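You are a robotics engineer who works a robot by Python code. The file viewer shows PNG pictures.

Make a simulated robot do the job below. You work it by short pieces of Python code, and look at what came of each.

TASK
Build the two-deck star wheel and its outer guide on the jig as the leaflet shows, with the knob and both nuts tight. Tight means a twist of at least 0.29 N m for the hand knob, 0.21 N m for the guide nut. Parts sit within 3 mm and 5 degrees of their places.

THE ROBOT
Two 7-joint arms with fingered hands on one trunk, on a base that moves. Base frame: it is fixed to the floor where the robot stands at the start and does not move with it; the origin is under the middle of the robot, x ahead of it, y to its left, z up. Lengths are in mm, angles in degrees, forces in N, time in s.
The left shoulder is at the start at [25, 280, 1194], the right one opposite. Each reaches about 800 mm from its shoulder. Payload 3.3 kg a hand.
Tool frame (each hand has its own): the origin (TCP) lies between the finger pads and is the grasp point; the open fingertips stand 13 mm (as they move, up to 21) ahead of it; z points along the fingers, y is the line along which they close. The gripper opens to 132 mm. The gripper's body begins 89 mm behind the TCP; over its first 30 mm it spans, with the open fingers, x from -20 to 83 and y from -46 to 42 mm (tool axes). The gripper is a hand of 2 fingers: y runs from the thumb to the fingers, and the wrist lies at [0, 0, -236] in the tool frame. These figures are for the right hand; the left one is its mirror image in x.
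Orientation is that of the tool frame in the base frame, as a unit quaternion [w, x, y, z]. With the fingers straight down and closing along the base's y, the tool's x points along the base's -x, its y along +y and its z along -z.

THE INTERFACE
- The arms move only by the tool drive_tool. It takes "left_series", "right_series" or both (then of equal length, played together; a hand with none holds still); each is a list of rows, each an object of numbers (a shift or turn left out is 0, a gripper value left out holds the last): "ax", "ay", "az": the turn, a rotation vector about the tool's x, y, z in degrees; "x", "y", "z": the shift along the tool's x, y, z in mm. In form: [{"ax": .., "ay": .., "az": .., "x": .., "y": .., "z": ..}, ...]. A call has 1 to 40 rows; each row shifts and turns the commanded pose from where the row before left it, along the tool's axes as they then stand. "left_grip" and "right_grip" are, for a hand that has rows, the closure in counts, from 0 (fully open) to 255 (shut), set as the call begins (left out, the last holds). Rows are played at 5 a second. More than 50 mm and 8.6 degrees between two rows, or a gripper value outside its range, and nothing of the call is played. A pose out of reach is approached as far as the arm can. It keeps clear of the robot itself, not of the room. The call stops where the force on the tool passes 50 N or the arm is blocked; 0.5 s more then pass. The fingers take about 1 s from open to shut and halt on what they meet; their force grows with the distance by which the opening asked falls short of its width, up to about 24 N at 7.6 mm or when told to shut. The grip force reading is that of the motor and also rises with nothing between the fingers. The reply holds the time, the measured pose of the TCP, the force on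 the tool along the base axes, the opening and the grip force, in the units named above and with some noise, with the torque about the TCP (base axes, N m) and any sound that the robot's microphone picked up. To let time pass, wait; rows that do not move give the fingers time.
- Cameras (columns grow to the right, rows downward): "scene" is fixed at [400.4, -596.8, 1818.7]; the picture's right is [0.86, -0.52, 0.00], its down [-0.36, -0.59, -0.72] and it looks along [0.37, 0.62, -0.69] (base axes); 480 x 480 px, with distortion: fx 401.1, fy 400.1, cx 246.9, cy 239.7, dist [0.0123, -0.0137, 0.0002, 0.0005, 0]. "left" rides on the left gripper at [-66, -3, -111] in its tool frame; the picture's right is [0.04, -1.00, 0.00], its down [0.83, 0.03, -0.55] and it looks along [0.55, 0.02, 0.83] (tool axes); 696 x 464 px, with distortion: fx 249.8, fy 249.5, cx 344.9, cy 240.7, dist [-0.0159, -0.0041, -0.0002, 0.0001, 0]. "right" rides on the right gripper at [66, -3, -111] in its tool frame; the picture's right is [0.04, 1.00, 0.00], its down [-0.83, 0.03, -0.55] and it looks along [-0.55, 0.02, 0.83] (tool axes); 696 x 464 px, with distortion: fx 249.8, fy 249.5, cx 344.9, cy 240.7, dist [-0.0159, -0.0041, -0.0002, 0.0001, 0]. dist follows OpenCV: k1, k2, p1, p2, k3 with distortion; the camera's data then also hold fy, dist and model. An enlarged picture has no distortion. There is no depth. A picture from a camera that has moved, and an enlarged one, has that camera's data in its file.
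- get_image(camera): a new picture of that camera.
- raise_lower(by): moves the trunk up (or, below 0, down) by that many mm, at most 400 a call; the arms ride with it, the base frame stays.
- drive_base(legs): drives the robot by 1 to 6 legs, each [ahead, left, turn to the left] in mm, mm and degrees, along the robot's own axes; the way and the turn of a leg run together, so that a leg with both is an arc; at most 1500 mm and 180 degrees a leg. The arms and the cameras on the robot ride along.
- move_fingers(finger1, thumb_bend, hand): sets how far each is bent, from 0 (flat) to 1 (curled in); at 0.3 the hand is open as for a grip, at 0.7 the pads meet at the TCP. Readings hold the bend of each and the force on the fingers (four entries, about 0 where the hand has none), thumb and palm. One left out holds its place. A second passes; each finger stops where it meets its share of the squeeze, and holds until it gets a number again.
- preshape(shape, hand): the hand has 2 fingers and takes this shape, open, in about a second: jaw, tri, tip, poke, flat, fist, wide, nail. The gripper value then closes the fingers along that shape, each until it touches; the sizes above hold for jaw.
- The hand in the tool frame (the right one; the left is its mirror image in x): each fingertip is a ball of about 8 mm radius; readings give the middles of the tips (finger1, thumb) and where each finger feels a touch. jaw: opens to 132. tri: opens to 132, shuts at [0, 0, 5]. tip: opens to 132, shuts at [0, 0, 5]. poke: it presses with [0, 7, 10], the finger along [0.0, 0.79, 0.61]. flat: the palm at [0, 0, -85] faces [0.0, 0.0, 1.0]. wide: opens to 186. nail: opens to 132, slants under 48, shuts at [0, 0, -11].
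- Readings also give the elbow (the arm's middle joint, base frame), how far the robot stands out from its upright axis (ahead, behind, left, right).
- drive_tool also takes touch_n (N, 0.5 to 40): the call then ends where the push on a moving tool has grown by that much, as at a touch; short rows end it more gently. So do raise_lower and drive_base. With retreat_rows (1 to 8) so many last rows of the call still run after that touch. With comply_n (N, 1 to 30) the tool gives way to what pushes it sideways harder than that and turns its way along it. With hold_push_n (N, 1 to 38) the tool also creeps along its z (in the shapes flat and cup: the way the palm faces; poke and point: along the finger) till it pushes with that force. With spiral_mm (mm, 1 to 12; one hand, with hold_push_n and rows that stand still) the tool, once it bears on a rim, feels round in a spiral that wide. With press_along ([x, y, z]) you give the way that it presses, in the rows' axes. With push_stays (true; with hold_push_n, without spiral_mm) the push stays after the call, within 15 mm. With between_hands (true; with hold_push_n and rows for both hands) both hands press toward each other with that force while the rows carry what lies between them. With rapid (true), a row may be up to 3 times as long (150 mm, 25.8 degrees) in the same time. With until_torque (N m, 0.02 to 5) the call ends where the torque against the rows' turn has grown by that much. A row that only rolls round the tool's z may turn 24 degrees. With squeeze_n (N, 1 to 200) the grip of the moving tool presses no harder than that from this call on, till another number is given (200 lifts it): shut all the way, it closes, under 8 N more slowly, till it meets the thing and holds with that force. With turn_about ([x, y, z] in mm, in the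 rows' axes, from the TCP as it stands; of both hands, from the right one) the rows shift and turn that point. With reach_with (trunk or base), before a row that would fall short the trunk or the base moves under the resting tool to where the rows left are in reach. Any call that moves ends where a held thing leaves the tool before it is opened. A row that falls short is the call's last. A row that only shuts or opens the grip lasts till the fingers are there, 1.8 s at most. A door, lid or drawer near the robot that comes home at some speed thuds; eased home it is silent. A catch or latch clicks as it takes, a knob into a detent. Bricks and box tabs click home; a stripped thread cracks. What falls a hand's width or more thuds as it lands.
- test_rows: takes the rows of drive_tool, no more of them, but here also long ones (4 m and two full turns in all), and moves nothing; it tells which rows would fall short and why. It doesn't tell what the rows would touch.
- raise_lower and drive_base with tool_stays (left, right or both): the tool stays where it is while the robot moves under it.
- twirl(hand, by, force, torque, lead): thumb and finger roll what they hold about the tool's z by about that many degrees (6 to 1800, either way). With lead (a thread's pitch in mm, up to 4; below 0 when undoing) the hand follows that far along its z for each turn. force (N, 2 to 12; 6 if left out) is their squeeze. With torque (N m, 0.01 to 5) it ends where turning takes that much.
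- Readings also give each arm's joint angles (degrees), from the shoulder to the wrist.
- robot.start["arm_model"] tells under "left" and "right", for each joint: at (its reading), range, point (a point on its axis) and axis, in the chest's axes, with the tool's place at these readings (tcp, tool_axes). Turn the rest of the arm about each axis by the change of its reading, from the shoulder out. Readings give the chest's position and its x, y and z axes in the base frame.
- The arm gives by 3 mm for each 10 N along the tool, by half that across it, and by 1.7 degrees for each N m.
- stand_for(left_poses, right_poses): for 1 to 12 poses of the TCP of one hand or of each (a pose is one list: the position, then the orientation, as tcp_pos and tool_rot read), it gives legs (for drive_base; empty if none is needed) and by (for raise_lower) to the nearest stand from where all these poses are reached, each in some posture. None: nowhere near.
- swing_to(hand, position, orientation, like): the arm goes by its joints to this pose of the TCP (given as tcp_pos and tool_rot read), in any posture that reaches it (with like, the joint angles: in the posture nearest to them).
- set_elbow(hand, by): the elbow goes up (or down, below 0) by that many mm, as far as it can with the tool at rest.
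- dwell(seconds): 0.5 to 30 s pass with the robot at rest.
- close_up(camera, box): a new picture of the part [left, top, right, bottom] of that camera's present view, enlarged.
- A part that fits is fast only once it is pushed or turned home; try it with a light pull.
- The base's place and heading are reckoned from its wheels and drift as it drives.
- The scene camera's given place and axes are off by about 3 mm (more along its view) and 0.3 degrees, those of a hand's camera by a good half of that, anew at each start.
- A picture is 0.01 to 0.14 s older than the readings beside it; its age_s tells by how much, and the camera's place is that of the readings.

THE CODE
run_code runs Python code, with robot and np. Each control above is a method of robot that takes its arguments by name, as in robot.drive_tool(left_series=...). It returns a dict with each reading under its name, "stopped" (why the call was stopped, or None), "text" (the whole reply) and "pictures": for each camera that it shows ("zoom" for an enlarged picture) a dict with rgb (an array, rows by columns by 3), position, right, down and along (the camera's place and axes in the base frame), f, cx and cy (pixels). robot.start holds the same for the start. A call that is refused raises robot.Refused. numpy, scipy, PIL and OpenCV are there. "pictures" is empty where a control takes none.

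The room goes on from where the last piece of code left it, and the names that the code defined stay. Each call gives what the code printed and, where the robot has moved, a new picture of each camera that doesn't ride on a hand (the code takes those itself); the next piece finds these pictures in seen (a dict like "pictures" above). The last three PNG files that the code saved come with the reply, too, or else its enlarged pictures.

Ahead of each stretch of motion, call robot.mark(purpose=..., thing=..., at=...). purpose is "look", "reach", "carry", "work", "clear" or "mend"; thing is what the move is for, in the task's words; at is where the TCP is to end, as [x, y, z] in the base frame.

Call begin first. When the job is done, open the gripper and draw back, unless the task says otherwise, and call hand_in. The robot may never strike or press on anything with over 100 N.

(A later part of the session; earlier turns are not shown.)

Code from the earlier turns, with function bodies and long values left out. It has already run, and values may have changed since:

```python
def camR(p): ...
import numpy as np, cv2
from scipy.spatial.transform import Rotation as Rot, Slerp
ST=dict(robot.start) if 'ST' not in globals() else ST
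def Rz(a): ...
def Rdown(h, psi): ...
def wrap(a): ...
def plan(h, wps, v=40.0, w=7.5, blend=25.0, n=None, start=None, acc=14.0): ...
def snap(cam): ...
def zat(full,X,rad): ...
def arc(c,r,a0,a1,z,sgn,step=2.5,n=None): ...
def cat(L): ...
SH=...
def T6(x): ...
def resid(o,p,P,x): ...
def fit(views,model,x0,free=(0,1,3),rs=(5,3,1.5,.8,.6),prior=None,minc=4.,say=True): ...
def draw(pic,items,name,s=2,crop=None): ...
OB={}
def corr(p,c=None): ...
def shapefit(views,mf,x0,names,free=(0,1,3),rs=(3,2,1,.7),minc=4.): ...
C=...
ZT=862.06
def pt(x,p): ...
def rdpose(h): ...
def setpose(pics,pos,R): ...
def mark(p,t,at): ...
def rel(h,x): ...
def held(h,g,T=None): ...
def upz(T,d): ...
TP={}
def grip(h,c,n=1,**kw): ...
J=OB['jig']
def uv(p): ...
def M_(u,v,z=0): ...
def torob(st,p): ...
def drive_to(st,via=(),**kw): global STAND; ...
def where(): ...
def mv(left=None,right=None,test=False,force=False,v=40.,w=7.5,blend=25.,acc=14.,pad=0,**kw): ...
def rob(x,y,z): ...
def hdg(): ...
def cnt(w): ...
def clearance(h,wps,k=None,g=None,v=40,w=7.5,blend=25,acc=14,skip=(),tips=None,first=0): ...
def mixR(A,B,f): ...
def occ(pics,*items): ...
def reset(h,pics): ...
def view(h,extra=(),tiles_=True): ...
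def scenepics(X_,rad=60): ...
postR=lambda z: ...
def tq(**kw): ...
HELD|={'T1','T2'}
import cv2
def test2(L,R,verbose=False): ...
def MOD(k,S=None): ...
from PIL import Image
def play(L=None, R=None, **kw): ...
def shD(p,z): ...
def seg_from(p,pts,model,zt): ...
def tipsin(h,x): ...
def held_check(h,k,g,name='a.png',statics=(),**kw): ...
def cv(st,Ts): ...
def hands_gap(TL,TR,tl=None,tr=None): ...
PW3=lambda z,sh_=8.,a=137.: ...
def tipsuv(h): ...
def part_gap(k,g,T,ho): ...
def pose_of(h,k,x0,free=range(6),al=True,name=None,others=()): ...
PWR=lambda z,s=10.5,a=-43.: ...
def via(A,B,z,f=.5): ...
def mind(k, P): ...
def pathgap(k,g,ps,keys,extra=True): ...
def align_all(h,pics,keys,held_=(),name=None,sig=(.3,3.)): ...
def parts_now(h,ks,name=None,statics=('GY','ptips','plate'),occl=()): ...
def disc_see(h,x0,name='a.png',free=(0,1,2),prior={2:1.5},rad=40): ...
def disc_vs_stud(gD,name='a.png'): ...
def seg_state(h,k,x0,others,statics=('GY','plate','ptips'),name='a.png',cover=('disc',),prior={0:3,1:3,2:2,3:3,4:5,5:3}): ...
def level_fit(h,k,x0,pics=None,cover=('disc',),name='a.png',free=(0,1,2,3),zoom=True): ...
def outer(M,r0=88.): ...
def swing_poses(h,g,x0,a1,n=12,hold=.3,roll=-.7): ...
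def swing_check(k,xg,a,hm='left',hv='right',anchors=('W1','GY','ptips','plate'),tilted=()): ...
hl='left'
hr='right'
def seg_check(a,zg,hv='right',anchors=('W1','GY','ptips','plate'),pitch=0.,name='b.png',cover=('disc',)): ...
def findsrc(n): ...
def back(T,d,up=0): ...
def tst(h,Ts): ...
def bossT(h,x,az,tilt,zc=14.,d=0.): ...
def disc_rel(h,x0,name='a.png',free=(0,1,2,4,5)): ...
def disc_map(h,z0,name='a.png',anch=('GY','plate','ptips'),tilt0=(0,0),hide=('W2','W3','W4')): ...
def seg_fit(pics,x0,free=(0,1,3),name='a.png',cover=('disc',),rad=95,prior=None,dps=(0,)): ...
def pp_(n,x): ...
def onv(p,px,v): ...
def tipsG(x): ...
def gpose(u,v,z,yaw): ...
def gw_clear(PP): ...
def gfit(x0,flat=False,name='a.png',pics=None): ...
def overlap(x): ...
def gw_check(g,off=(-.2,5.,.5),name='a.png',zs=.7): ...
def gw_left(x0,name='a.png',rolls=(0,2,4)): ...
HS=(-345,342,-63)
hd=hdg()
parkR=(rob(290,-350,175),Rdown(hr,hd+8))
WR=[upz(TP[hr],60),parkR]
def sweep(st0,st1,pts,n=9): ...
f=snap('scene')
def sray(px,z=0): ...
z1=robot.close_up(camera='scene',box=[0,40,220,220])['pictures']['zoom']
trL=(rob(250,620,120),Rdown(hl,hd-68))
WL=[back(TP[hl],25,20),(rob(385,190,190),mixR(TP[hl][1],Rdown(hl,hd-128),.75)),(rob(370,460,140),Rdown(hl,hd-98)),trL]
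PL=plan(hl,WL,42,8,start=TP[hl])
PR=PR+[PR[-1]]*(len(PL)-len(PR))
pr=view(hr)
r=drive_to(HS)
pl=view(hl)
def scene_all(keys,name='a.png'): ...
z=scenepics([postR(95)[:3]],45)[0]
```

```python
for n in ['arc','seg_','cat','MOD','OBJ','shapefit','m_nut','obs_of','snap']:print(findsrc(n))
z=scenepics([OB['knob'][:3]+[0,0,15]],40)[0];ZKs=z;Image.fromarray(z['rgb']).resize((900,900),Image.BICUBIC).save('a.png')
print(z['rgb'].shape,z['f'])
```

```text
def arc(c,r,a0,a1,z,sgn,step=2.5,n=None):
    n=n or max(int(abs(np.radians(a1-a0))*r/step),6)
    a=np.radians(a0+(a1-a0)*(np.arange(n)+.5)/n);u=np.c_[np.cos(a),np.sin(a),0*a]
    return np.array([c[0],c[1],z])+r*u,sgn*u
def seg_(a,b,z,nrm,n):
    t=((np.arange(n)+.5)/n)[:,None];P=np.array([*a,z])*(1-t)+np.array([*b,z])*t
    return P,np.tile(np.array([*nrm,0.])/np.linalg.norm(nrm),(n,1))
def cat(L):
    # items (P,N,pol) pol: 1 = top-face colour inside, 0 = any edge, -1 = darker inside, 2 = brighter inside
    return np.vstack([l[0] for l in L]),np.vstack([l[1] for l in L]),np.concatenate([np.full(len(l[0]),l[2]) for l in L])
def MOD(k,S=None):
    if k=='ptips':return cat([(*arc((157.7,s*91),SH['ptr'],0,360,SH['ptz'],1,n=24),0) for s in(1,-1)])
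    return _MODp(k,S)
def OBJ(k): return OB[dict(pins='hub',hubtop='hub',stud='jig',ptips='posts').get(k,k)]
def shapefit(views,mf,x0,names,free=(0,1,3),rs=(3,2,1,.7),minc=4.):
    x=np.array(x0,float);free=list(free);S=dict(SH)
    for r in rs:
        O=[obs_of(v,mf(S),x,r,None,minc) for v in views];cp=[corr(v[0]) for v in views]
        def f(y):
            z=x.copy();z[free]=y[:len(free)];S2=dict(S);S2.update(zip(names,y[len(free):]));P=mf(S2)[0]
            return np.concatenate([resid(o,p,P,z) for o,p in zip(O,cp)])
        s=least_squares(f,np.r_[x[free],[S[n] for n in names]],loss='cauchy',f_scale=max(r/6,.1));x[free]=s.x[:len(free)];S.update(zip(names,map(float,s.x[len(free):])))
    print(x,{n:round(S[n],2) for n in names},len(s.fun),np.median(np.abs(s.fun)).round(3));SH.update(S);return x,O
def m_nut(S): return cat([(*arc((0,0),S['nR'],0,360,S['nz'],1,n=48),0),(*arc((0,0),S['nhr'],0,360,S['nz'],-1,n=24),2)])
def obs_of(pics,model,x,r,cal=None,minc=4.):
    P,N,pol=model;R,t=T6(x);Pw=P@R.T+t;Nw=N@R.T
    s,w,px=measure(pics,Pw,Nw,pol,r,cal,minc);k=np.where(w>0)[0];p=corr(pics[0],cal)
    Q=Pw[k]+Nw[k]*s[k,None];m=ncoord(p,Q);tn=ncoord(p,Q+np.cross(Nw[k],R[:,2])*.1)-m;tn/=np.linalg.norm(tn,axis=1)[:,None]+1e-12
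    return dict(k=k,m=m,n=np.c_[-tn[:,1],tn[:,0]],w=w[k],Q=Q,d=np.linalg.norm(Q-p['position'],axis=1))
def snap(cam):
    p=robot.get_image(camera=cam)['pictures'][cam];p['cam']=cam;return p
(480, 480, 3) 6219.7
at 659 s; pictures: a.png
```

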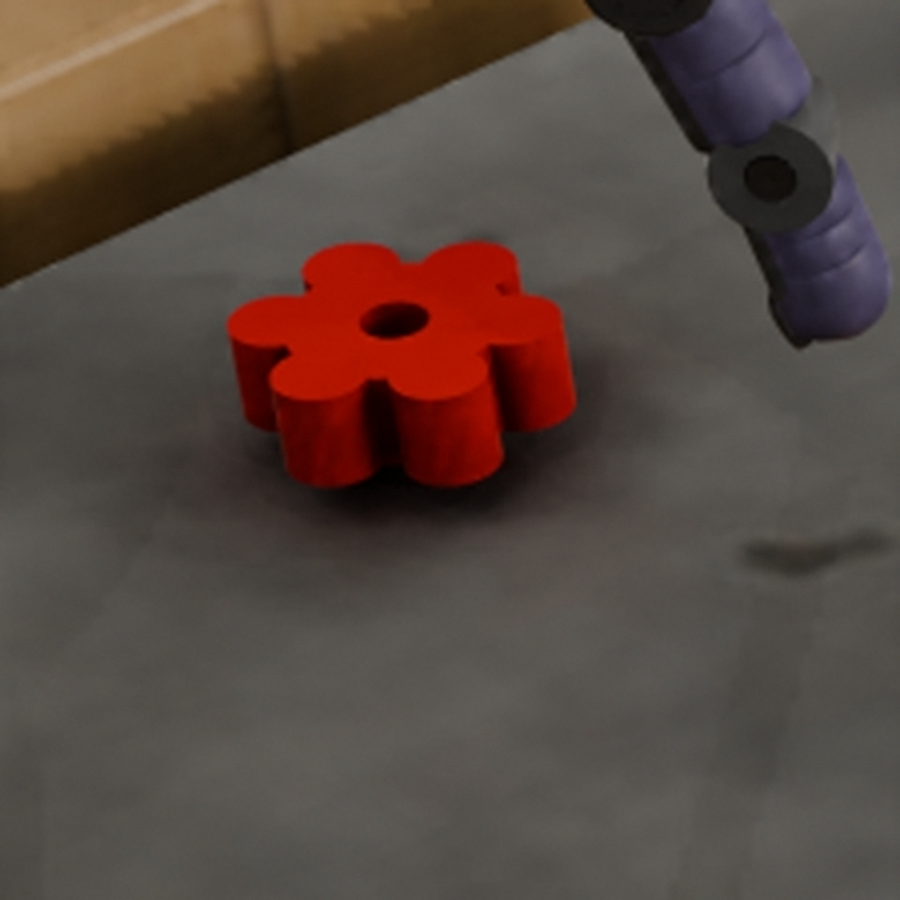

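```python
SH.update(kr=7.3,kc=17.6,kz=26.5,khr=5.)
def m_knob(S):
    L=[(*arc((S['kc']*np.cos(np.radians(a)),S['kc']*np.sin(np.radians(a))),S['kr'],a-88,a+88,S['kz'],1,n=14),0) for a in range(0,360,60)]
    return cat(L+[(*arc((0,0),S['khr'],0,360,S['kz'],-1,n=24),0)])
_MODk=MOD
def MOD(k,S=None):return m_knob(S or SH) if k=='knob' else _MODk(k,S)
def zray(z,px,zh):
    p=corr(z);d=np.array(p['right'])*(px[0]-z['cx'])/z['f']+np.array(p['down'])*(px[1]-z['cy'])/z['f']+np.array(p['along']);return p['position']+d*(ZT+zh-p['position'][2])/d[2]
s_=480/900;c=zray(ZKs,(395*s_,320*s_),26.5);l1=zray(ZKs,(438*s_,372*s_),26.5);yaw=np.degrees(np.arctan2(*(l1-c)[1::-1]));print(uv(c),yaw,np.linalg.norm(l1-c))
xk,Ok=fit([ZKs],MOD('knob'),np.r_[c[:2],ZT,yaw,0,0],free=(0,1,3),rs=(2,1.2,.8,.5),minc=2.);OB['knob']=xk.copy();draw(ZKs,[(MOD('knob'),xk,Ok[0])],'a.png',s=2)
pl=view(hl);reset(hl,pl);z=zat(pl[0],pt(xk,[0,0,20]),45);setpose([z],pl[0]['position'],camR(pl[0]));z['caps']=pl[0]['caps'];draw(z,[(MOD('knob'),xk)],'b.png',s=1.5)
print(where(),torob(where(),uv(xk[:3])),'valleys at robot azimuth',[(round(wrap(xk[3]+30+a-hdg()))) for a in range(0,360,60)])
```

```text
[326.93 604.04] -90.38571559600007 17.495753727813465
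fit [873.04 955.41 862.06 -90.6    0.     0.  ] n 108/108 inl 56 med 0.192
[-343.6   352.08  -62.32] [ 88.01 710.61] valleys at robot azimuth [-14, 46, 106, 166, -134, -74]
at 659 s; pictures: a.png, b.png
```

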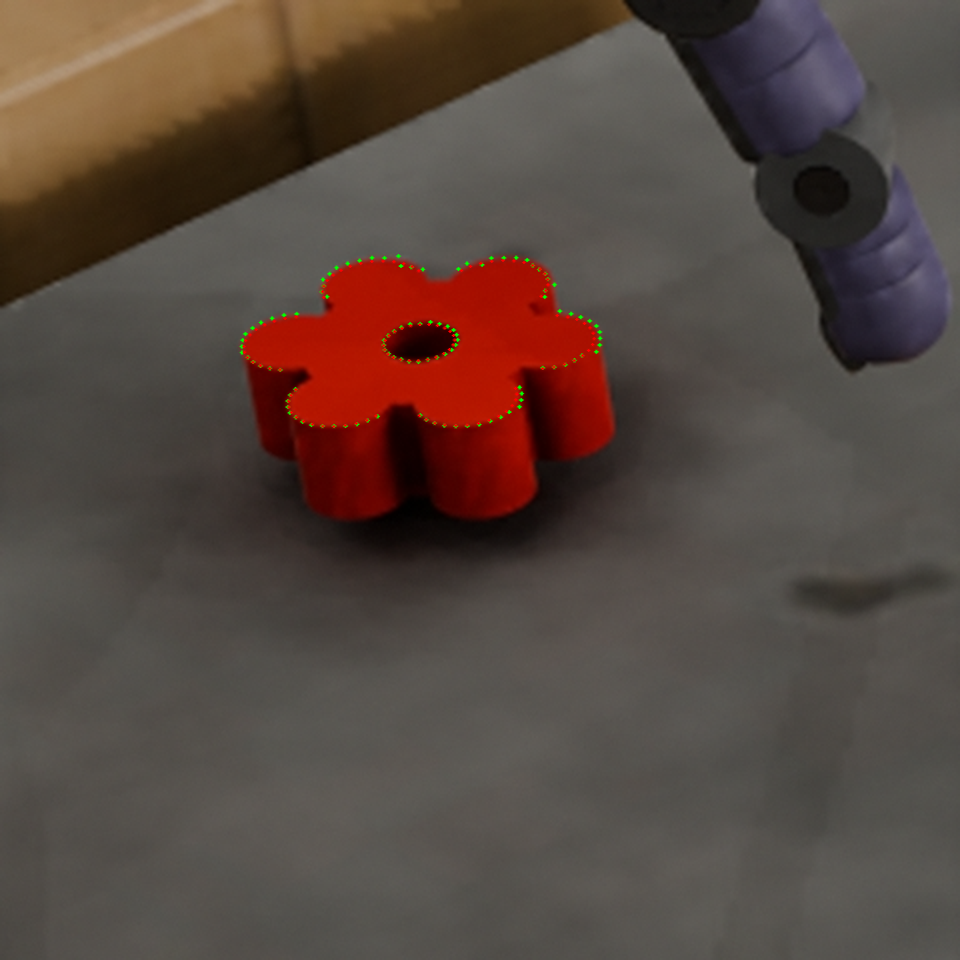

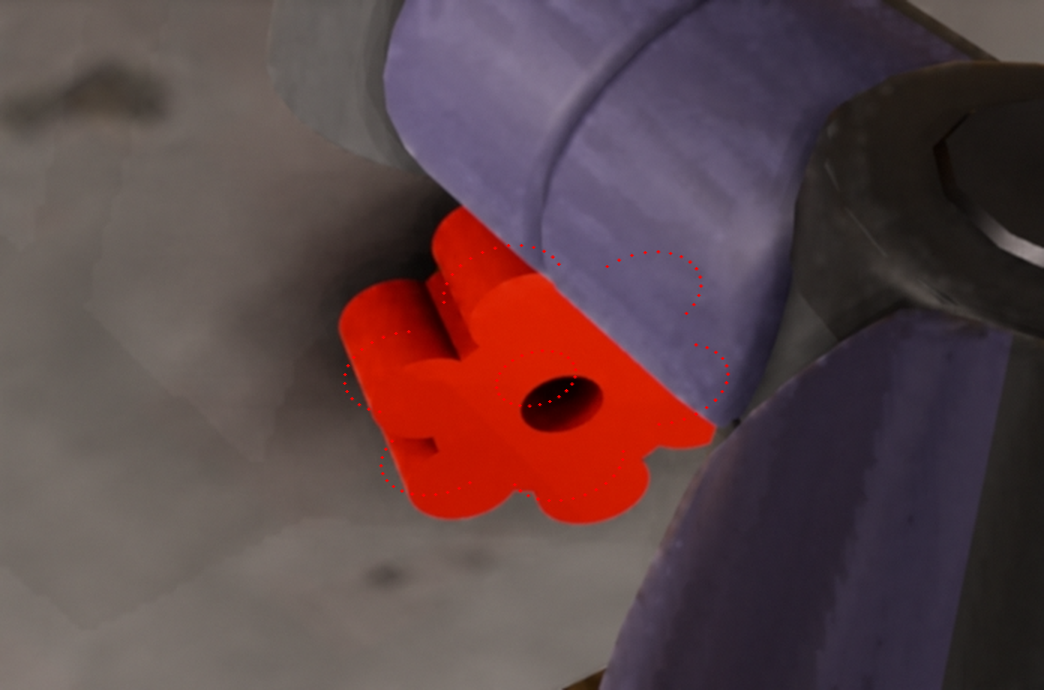

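```python
c=zray(z,(562/1.5,404/1.5),26.5);print(c-pt(xk,[0,0,26.5]));xk2=xk.copy();xk2[:2]=c[:2]
def KT(h,x,psi0,z=23.):
    a=x[3]+120+60*round(wrap(psi0-x[3]-120)/60);return pt(x,[0,0,z]),Rdown(h,a)
K=KT(hl,xk2,hdg()-44);TP[hl]=rdpose(hl)
r=mv(left=[(K[0]+[0,0,52]+(TP[hl][0]-K[0])*[.2,.2,0],mixR(TP[hl][1],K[1],.85)),upz(K,27)],v=34,acc=9,blend=25)
def knob_see(x0,free=(0,1,2,3),name='a.png',prior={2:1.5},h='left',key='knob',rad=42,grid=2.5):
    pics=view(h);reset(h,pics);occ(pics);M=MOD(key);z=zat(pics[0],pt(x0,[0,0,M[0][0,2]-4]),rad);setpose([z],pics[0]['position'],camR(pics[0]));z['caps']=pics[0]['caps'];occ([z]);best=None
    for d in[(0,0),(1,0),(-1,0),(0,1),(0,-1),(1,1),(-1,-1),(1,-1),(-1,1)]:
        x,O=fit([z],M,x0+np.r_[grid*np.array(d),0,0,0,0],free=free,rs=(2.5,1.5,.8,.5),minc=2.,prior=prior,say=False);n=(np.abs(resid(O[0],corr(z),M[0],x))<.15).sum()
        if best is None or n>best[0]:best=(n,x,O[0])
        if n>.8*len(M[0]):break
    n,x,O=best;R_,t_=T6(x);Q=np.array([R_.T@(TP[h][0]+TP[h][1]@np.array(t)-t_) for t in ST[h+'_fingertips']])
    print(key,x.round(2),'inl %d/%d'%(n,len(M[0])),'base in the tool',(TP[h][1].T@(t_-TP[h][0])).round(2),'tips: azimuth',np.degrees(np.arctan2(Q[:,1],Q[:,0])).round(0),'r',np.hypot(Q[:,0],Q[:,1]).round(1),'z',Q[:,2].round(1))
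    if name:draw(z,[(M,x,O)],name,s=2)
    return x,pics,z
xk2,pl,z=knob_see(xk2)
xk3,_=shapefit([[z]],m_knob,xk2,['kr','kc','khr'],free=(0,1,3),rs=(1,.6,.4),minc=2.)
```

```text
[-1.95  6.31  0.  ]
10 rows t 661.2 stopped: None
left [871.23 963.42 911.8 ] psi -90.4 F [-0.2, 0.5, 0.2] T [0.02, 0.02, -0.02] w 63.9 gf 0.1 tips [[0.6, 39.4, 5.4], [-0.3, -41.1, 4.8]] ff [0.0, 0.0] q [85, 105, -115, 69, -62, 12, 103]
  > left joints allow a turn about the tool's z of: [300.0, -80.0]
  > stops so far: 1, the hardest at 53 N
knob [871.14 964.77 861.92 -90.05   0.     0.  ] inl 93/108 base in the tool [ 2.32 -0.54 50.07] tips: azimuth [ 87. -87.] r [40.1 40.5] z [44.5 45.4]
[871.14 964.75 861.92 -90.05   0.     0.  ] {'kr': 7.37, 'kc': 17.5, 'khr': 5.12} 108 0.028
at 661 s; pictures: scene, a.png
```

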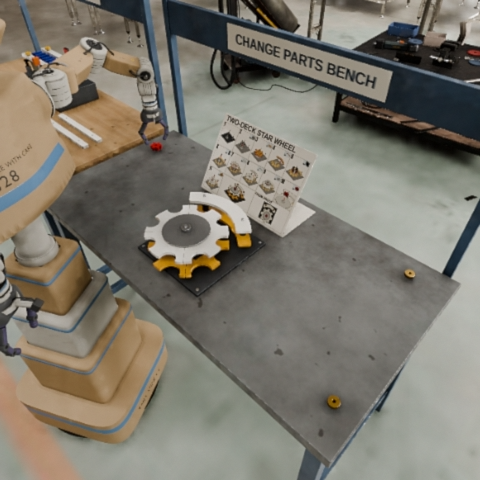

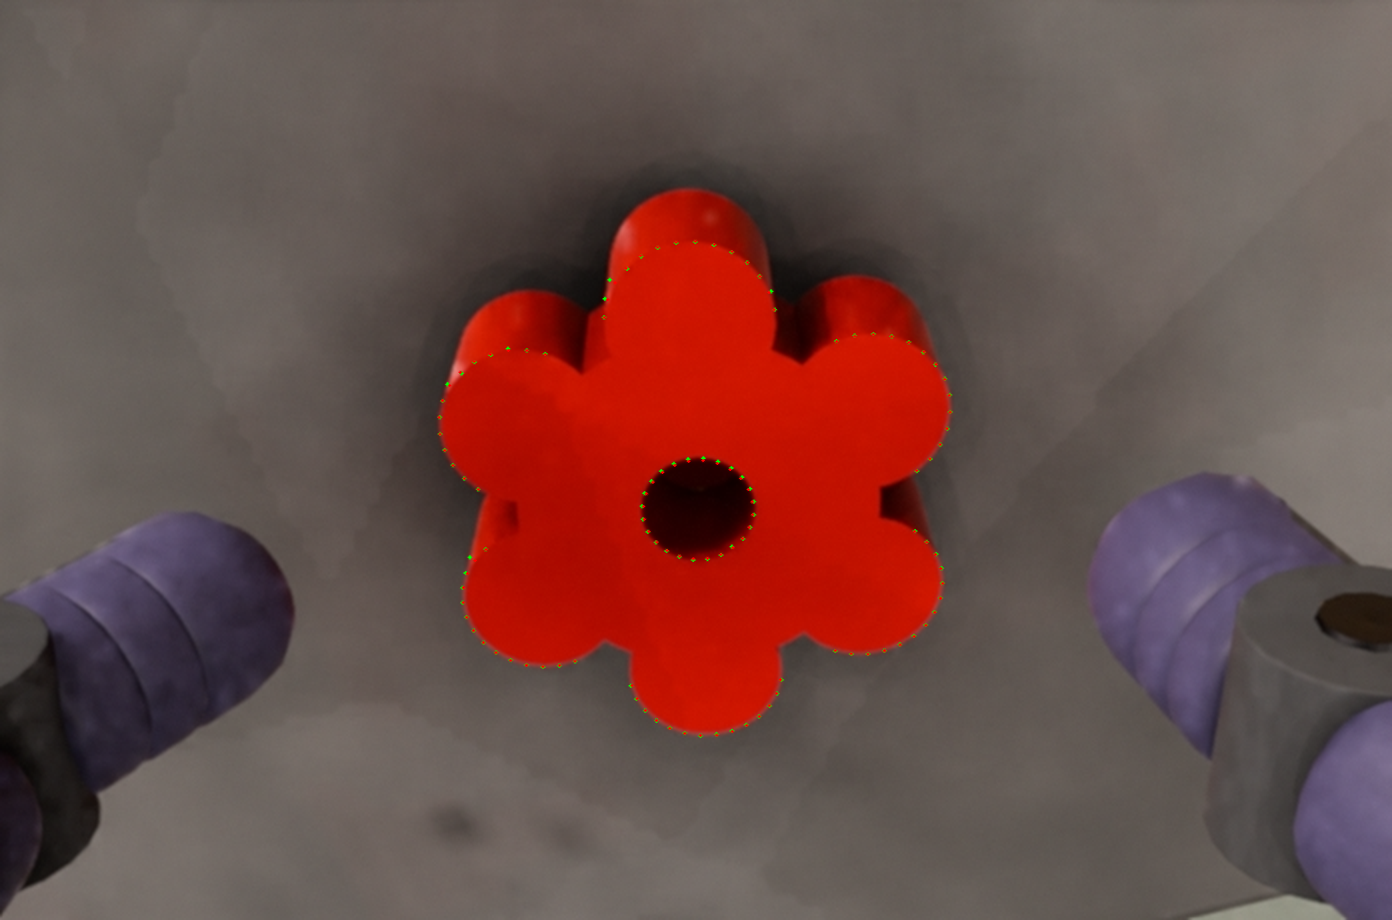

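```python
xk2=xk3;K=KT(hl,xk2,hdg()-44,z=24.6)
r=mv(left=[upz(K,12),K],v=10,acc=4,blend=8)
xk2,pl,z=knob_see(xk2)
if abs((TP[hl][1].T@(xk2[:3]-TP[hl][0]))[0])<2.2:
    r=grip(hl,255,n=6);xk2,pl,z=knob_see(xk2,free=range(6),prior={2:2,4:1.5,5:1.5});gK=rel(hl,xk2);HELD.add('knob')
```

```text
6 rows t 662.8 stopped: None
left [870.88 966.13 886.4 ] psi -90.2 F [0.7, -0.7, 0.4] T [0.02, 0.02, 0.03] w 63.9 gf 0.1 tips [[0.6, 39.4, 5.4], [-0.3, -41.1, 4.8]] ff [0.0, 0.0] q [86, 103, -125, 68, -53, 14, 107]
  > left joints allow a turn about the tool's z of: [300.0, -90.0]
  > stops so far: 1, the hardest at 53 N
knob [870.65 965.74 861.22 -90.02   0.     0.  ] inl 101/108 base in the tool [-0.03 -0.35 25.2 ] tips: azimuth [ 91. -89.] r [39.6 40.9] z [20.  20.2]
t 665.0 stopped: None
left [870.98 966.03 886.3 ] psi -90.2 F [0.0, 0.1, 0.2] T [0.02, 0.01, 0.0] w 35.8 gf 10.2 tips [[0.1, 25.6, 5.7], [0.4, -24.3, 4.4]] ff [10.5, 11.0] q [86, 103, -125, 68, -53, 14, 107]
  > left_mean force: [0.01, 0.1, -0.1]
  > left_touch: [[-2.0, 20.5, 4.9], [-0.8, -21.1, 4.5]]
  > right_mean force: [0.15, 0.14, -0.05]
  > left joints allow a turn about the tool's z of: [300.0, -90.0]
  > stops so far: 1, the hardest at 53 N
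knob [871.72 963.51 861.46 -90.21  -0.55   0.31] inl 81/108 base in the tool [-2.18  0.67 24.84] tips: azimuth [ 95. -95.] r [25.  25.1] z [19.2 20.5]
at 665 s; pictures: scene, a.png
```

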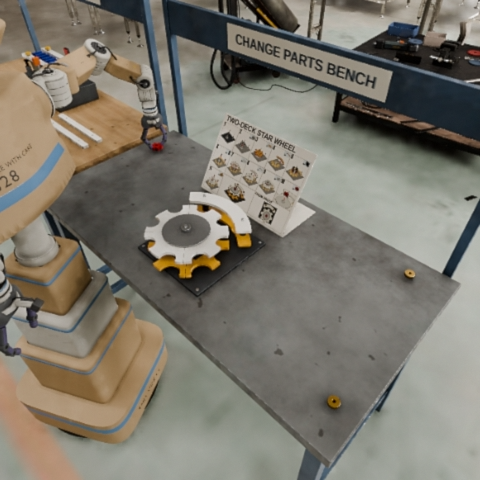

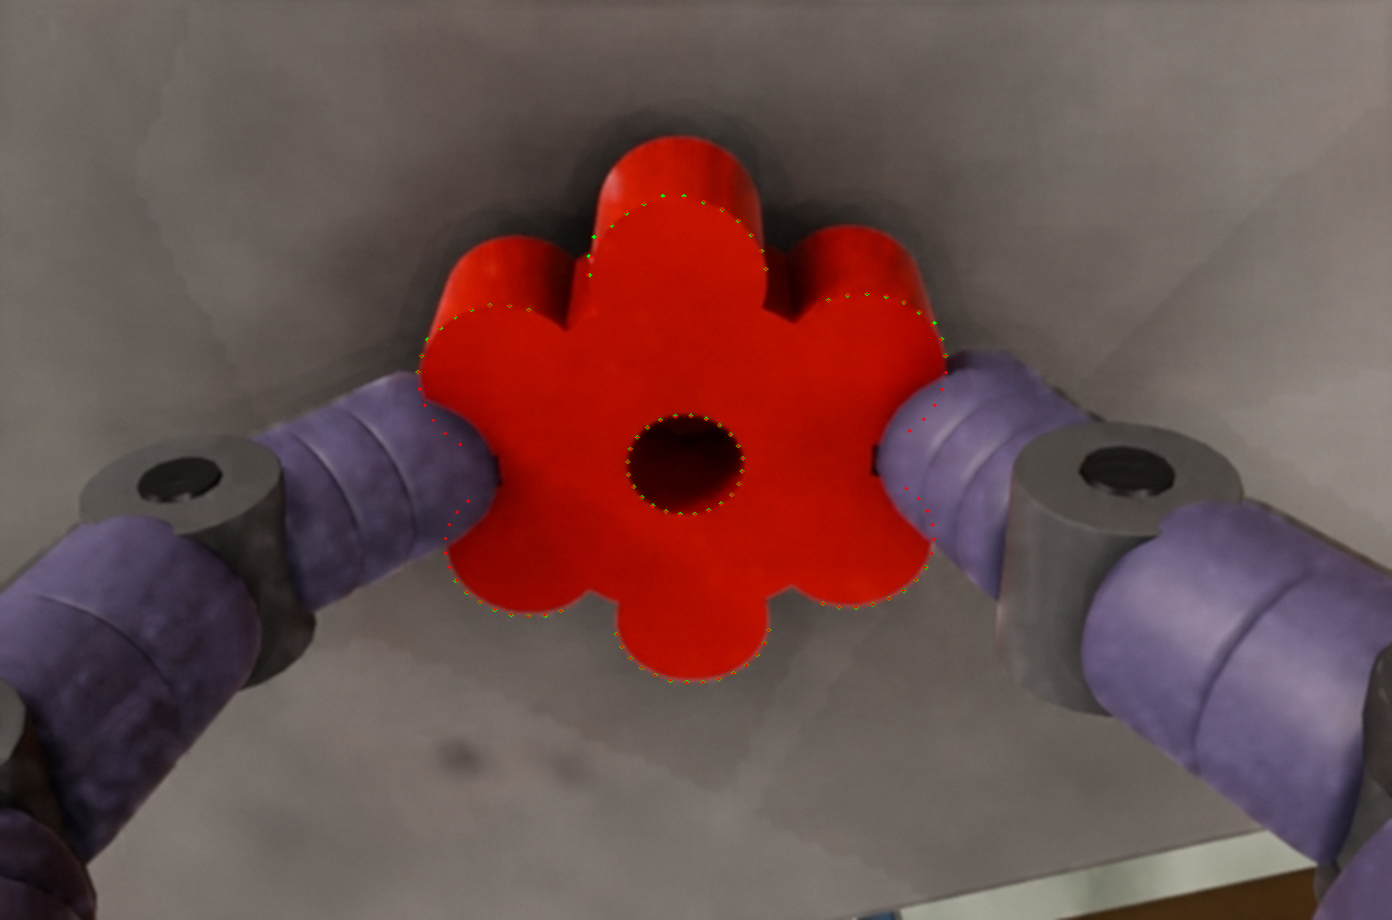

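```python
def pz(z,P):
    p=corr(z);q=(np.atleast_2d(P)-p['position'])@np.array([p['right'],p['down'],p['along']]).T;return q[:,:2]/q[:,2:]*z['f']+[z['cx'],z['cy']],z['f']/q[:,2]
im=np.array(Image.fromarray(z['rgb']).resize((1392,928),Image.BICUBIC))
for t in ST['left_fingertips']:
    q,s=pz(z,TP[hl][0]+TP[hl][1]@np.array(t));cv2.circle(im,tuple((q[0]*2+.5).astype(int).tolist()),int(16*s[0]),(0,255,0),1);cv2.circle(im,tuple((q[0]*2+.5).astype(int).tolist()),3,(0,255,0),-1)
Image.fromarray(im).save('a.png')
zs=scenepics([OB['knob'][:3]+[0,0,18]],45)[0];Image.fromarray(zs['rgb']).resize((900,900),Image.BICUBIC).save('b.png')
```

```text
at 665 s; pictures: a.png, b.png
```

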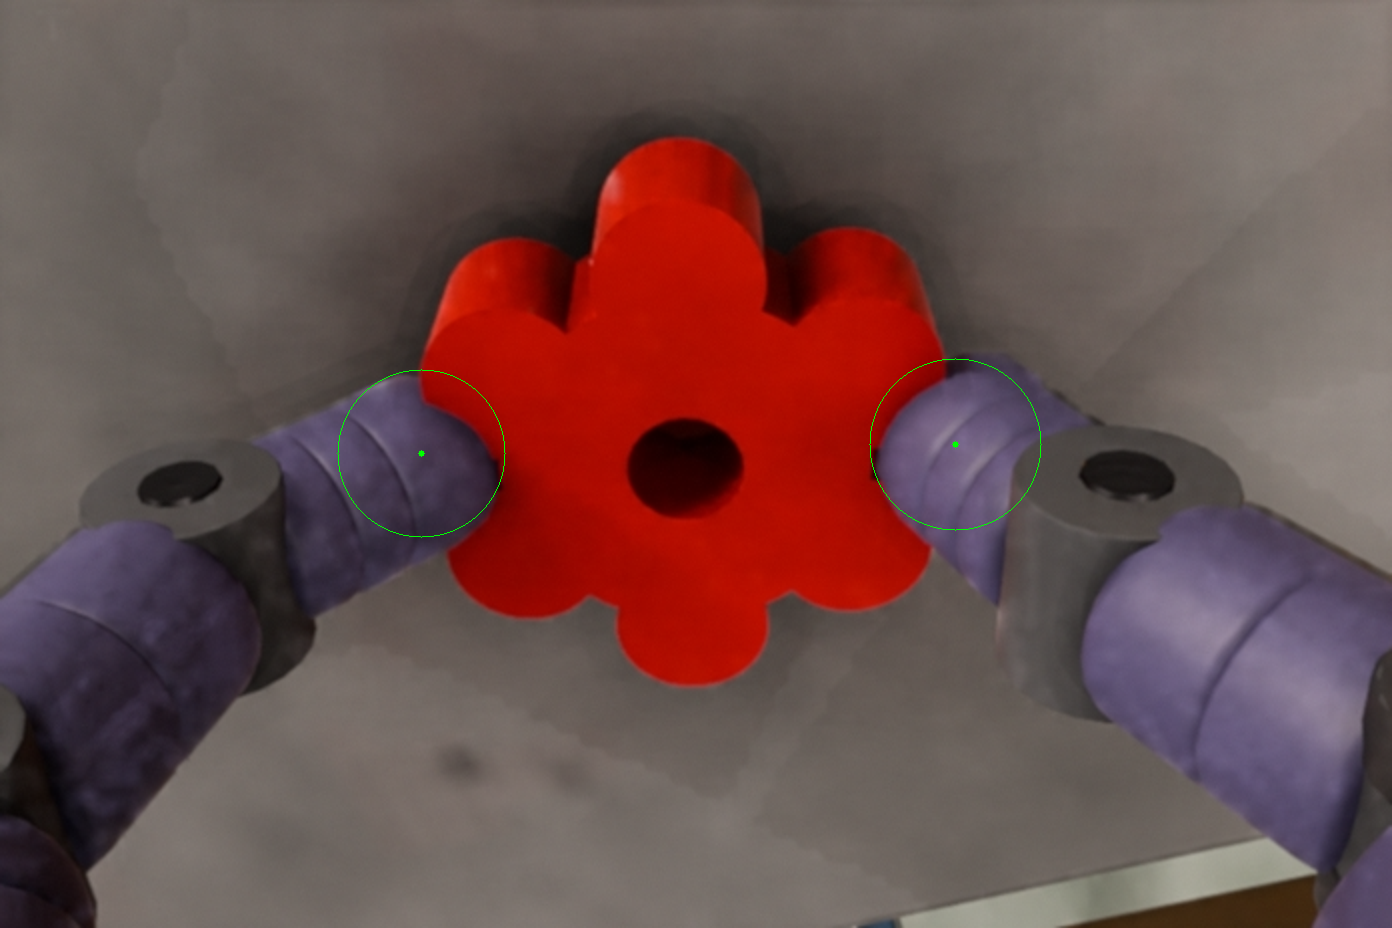

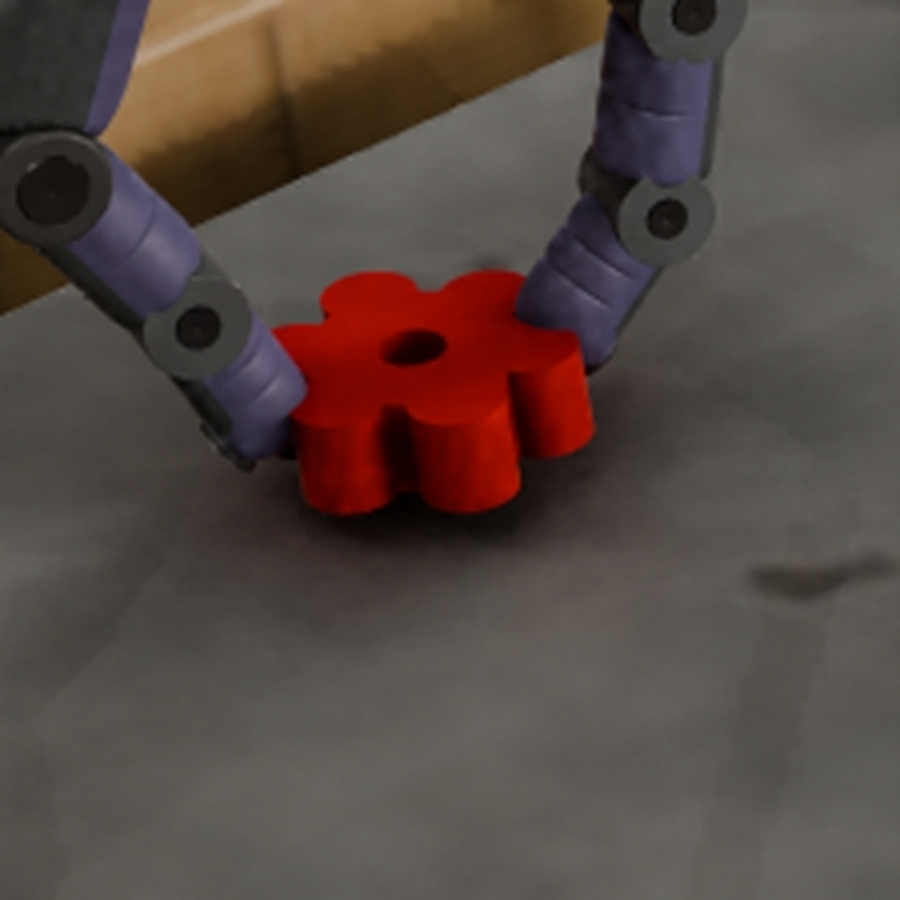

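```python
mark('mend','hand knob',TP[hl][0])
r=grip(hl,cnt(56),n=1);HELD.discard('knob')
xk2,pl,z=knob_see(xk2*[1,1,1,1,0,0],name=None)
K=(pt(xk2,[0,0,24.8]),Rz(15)@TP[hl][1]);print(K[0]-TP[hl][0])
r=play([(K[0]*.5+TP[hl][0]*.5,Rz(7.5)@TP[hl][1]),K,K],None)
xk2,pl,z=knob_see(xk2)
```

```text
t 666.0 stopped: None
left [870.88 966.03 886.4 ] psi -90.2 F [0.0, -0.2, 0.5] T [0.03, -0.04, -0.01] w 56.1 gf 0.1 tips [[-0.1, 35.7, 5.1], [-0.2, -36.8, 5.2]] ff [0.0, 0.1] q [86, 103, -124, 68, -53, 14, 107]
  > left_mean force: [0.11, -0.16, 0.07]
  > right_mean force: [0.06, -0.27, -0.23]
  > left joints allow a turn about the tool's z of: [300.0, -90.0]
  > stops so far: 1, the hardest at 53 N
knob [871.26 963.42 861.26 -89.91   0.     0.  ] inl 103/108 base in the tool [-2.28  0.25 25.19] tips: azimuth [ 93. -93.] r [35.4 37.2] z [20.3 19.8]
[ 0.4 -2.2 -0.4]
t 666.9 stopped: None
left [870.69 961.33 887.  ] psi -75.3 F [-0.4, -0.1, -0.8] T [0.01, 0.0, -0.02] w 56.2 gf 0.0 tips [[-0.1, 35.7, 5.1], [-0.2, -36.8, 5.2]] ff [0.1, 0.0] q [88, 102, -126, 68, -54, 14, 121]
right [ 238.84   84.05 1038.8 ] psi -38.5 F [0.4, 0.3, 0.1] T [0.0, -0.01, -0.02] w 52.7 gf 0.0 tips [[-0.4, 34.3, 5.1], [-0.6, -34.4, 5.0]] ff [0.0, 0.0] q [122, 57, -123, 131, -75, 9, -118]
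  > left joints allow a turn about the tool's z of: [310.0, -70.0]
  > stops so far: 1, the hardest at 53 N
knob [871.67 961.93 861.9  -90.06   0.     0.  ] inl 102/108 base in the tool [ 0.46  0.98 24.82] tips: azimuth [104. -74.] r [34.7 37.8] z [19.7 19.6]
at 667 s; pictures: scene, a.png
```

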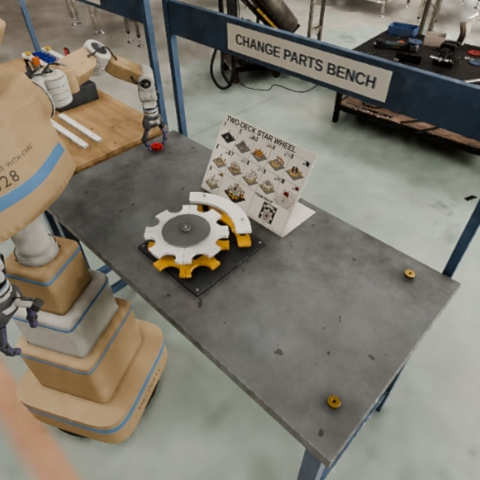

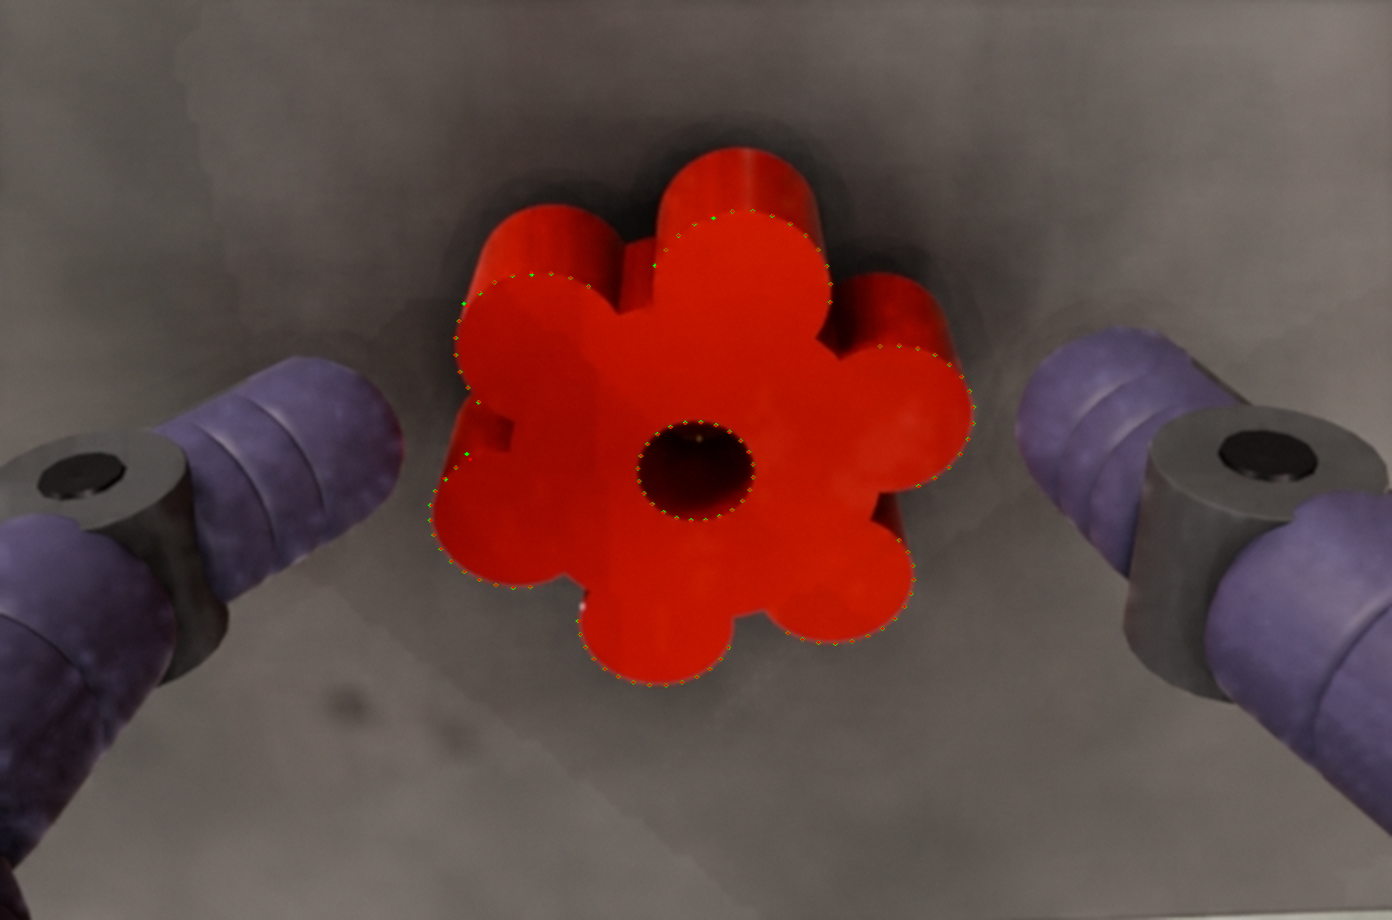

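```python
r=grip(hl,255,n=6);xk3=xk2.copy();xk2,pl,z=knob_see(xk2,free=range(6),prior={2:2,4:1.5,5:1.5});gK=rel(hl,xk2);HELD.add('knob');print((xk2-xk3).round(2))
```

```text
t 669.3 stopped: None
left [870.59 961.44 887.  ] psi -75.4 F [-0.8, -0.1, 0.4] T [-0.03, 0.01, 0.01] w 39.5 gf 10.7 tips [[-0.1, 27.4, 5.4], [0.2, -27.1, 4.2]] ff [12.1, 10.6] q [88, 102, -126, 68, -54, 14, 121]
  > left_mean force: [-0.08, -0.11, -0.15]
  > left_touch: [[0.3, 22.6, 5.1], [-0.1, -22.6, 3.9]]
  > right_mean force: [-0.04, -0.19, 0.0]
  > left joints allow a turn about the tool's z of: [310.0, -70.0]
  > stops so far: 1, the hardest at 53 N
knob [872.89 963.27 862.23 -85.03  -1.7    0.35] inl 83/108 base in the tool [ 1.37  2.56 24.54] tips: azimuth [ 95. -77.] r [24.9 29.7] z [19.1 20.3]
[ 1.23  1.34  0.33  5.04 -1.7   0.35]
at 669 s; pictures: scene, a.png
```

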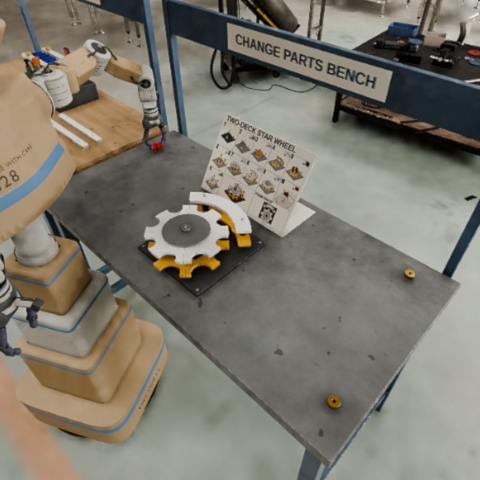

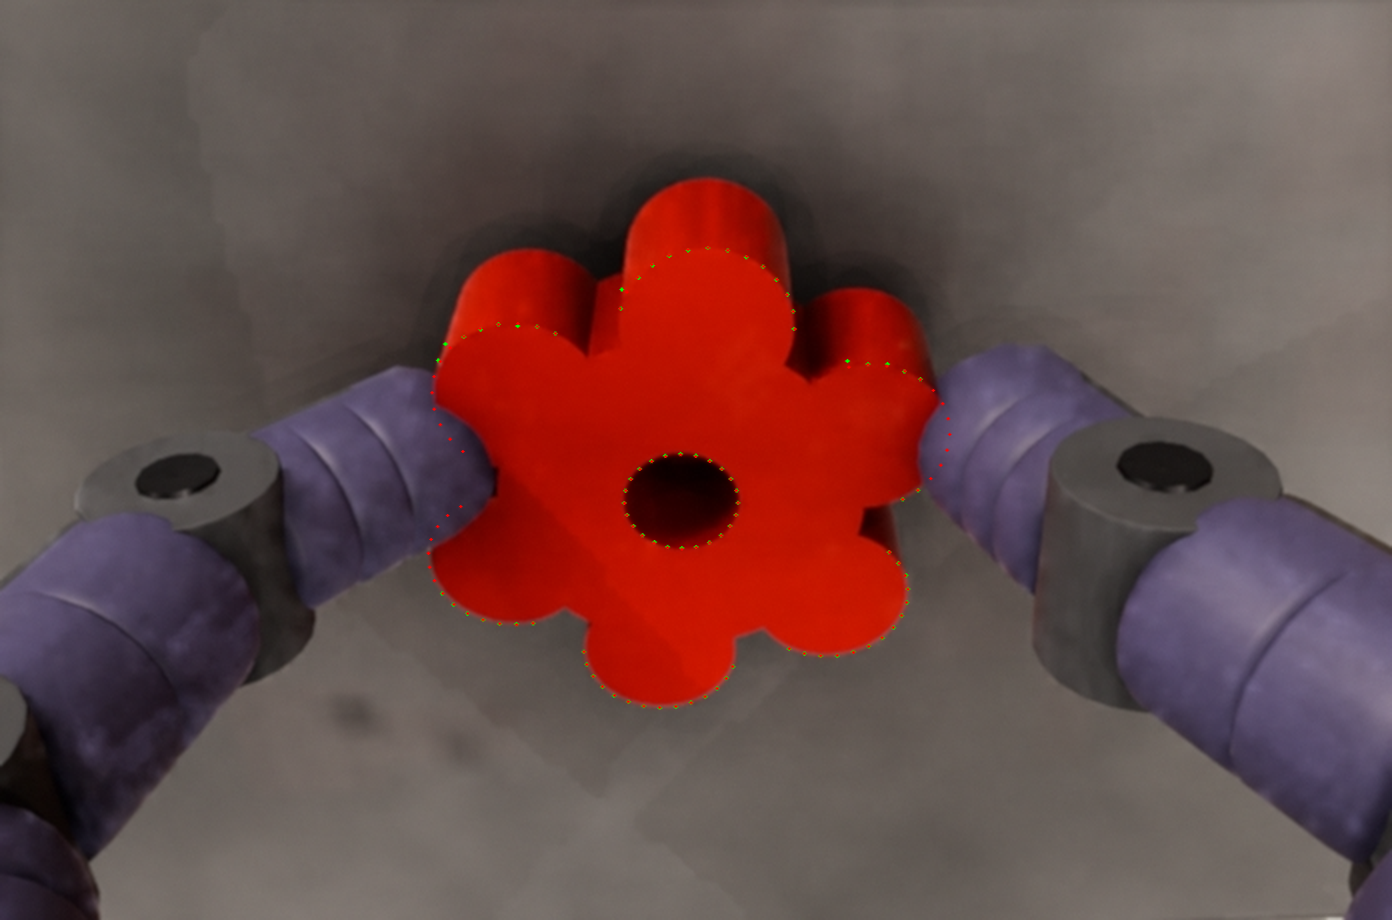

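```python
hd=hdg();po=OB['posts'][:2]
def over(g,xy,zb,R,h='left'):
    # tool pose with orientation R (levelled for the part) that puts the held part's base centre at xy, height zb
    n=(R@g[0])[:,2];ax=np.cross(n,[0,0,1.]);R=Rot.from_rotvec(ax).as_matrix()@R;return np.r_[xy,ZT+zb]-R@g[1],R
S=over(gK,po,150,Rdown(hl,hd-106))
WL=[upz(TP[hl],55),(rob(250,620,115),Rdown(hl,hd-55)),(rob(385,430,180),Rdown(hl,hd-84)),upz(S,8),S]
print(clearance(hl,WL,'knob',gK,v=40,acc=9,first=6));print(tst(hl,WL+[upz(S,-20),(S[0],Rz(-100)@S[1]),(S[0],Rz(-200)@S[1]),(S[0],Rz(-300)@S[1])]))
mark('carry','hand knob',upz(S,-16)[0])
r=mv(left=WL,v=40,acc=9)
xk,pl,z=knob_see(held(hl,gK) if False else (lambda T:np.r_[T[0]+T[1]@gK[1],np.degrees(np.arctan2(*(T[1]@gK[0])[1::-1,0])),0,0])(rdpose(hl)),free=range(6),prior={2:2,4:2,5:2});g2=rel(hl,xk);print('change in the hand',(g2[1]-gK[1]).round(2),np.degrees(Rot.from_matrix(g2[0]@gK[0].T).as_rotvec()).round(1));gK=g2
Image.fromarray(pl[0]['rgb']).resize((1392,928),Image.BICUBIC).save('b.png')
```

```text
clearance {'fingers': (-0.8, 'leaflet', 28), 'part': (14.0, 'stud', 59)}
-0.8
every row is in reach
25 rows t 675.7 stopped: None
left [ 718.22  287.76 1035.2 ] psi -152.6 F [-0.5, 0.2, -0.1] T [0.0, -0.01, 0.02] w 39.5 gf 10.9 tips [[-0.1, 27.4, 5.4], [0.2, -27.1, 4.2]] ff [12.0, 9.5] q [107, 2, -119, 66, -72, 25, 138]
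  > left_touch: [[0.3, 22.9, 4.5], [-0.1, -21.2, 4.5]]
  > left joints allow a turn about the tool's z of: [330.0, -40.0]
  > stops so far: 1, the hardest at 53 N
knob [ 720.73  286.41 1010.43 -162.46   -1.29    0.18] inl 79/108 base in the tool [ 0.94  2.93 25.53] tips: azimuth [ 95. -76.] r [24.6 30.1] z [20.  21.2]
change in the hand [-0.43  0.37  0.98] [ 0.  -1.4  0.3]
at 676 s; pictures: scene, a.png, b.png
```

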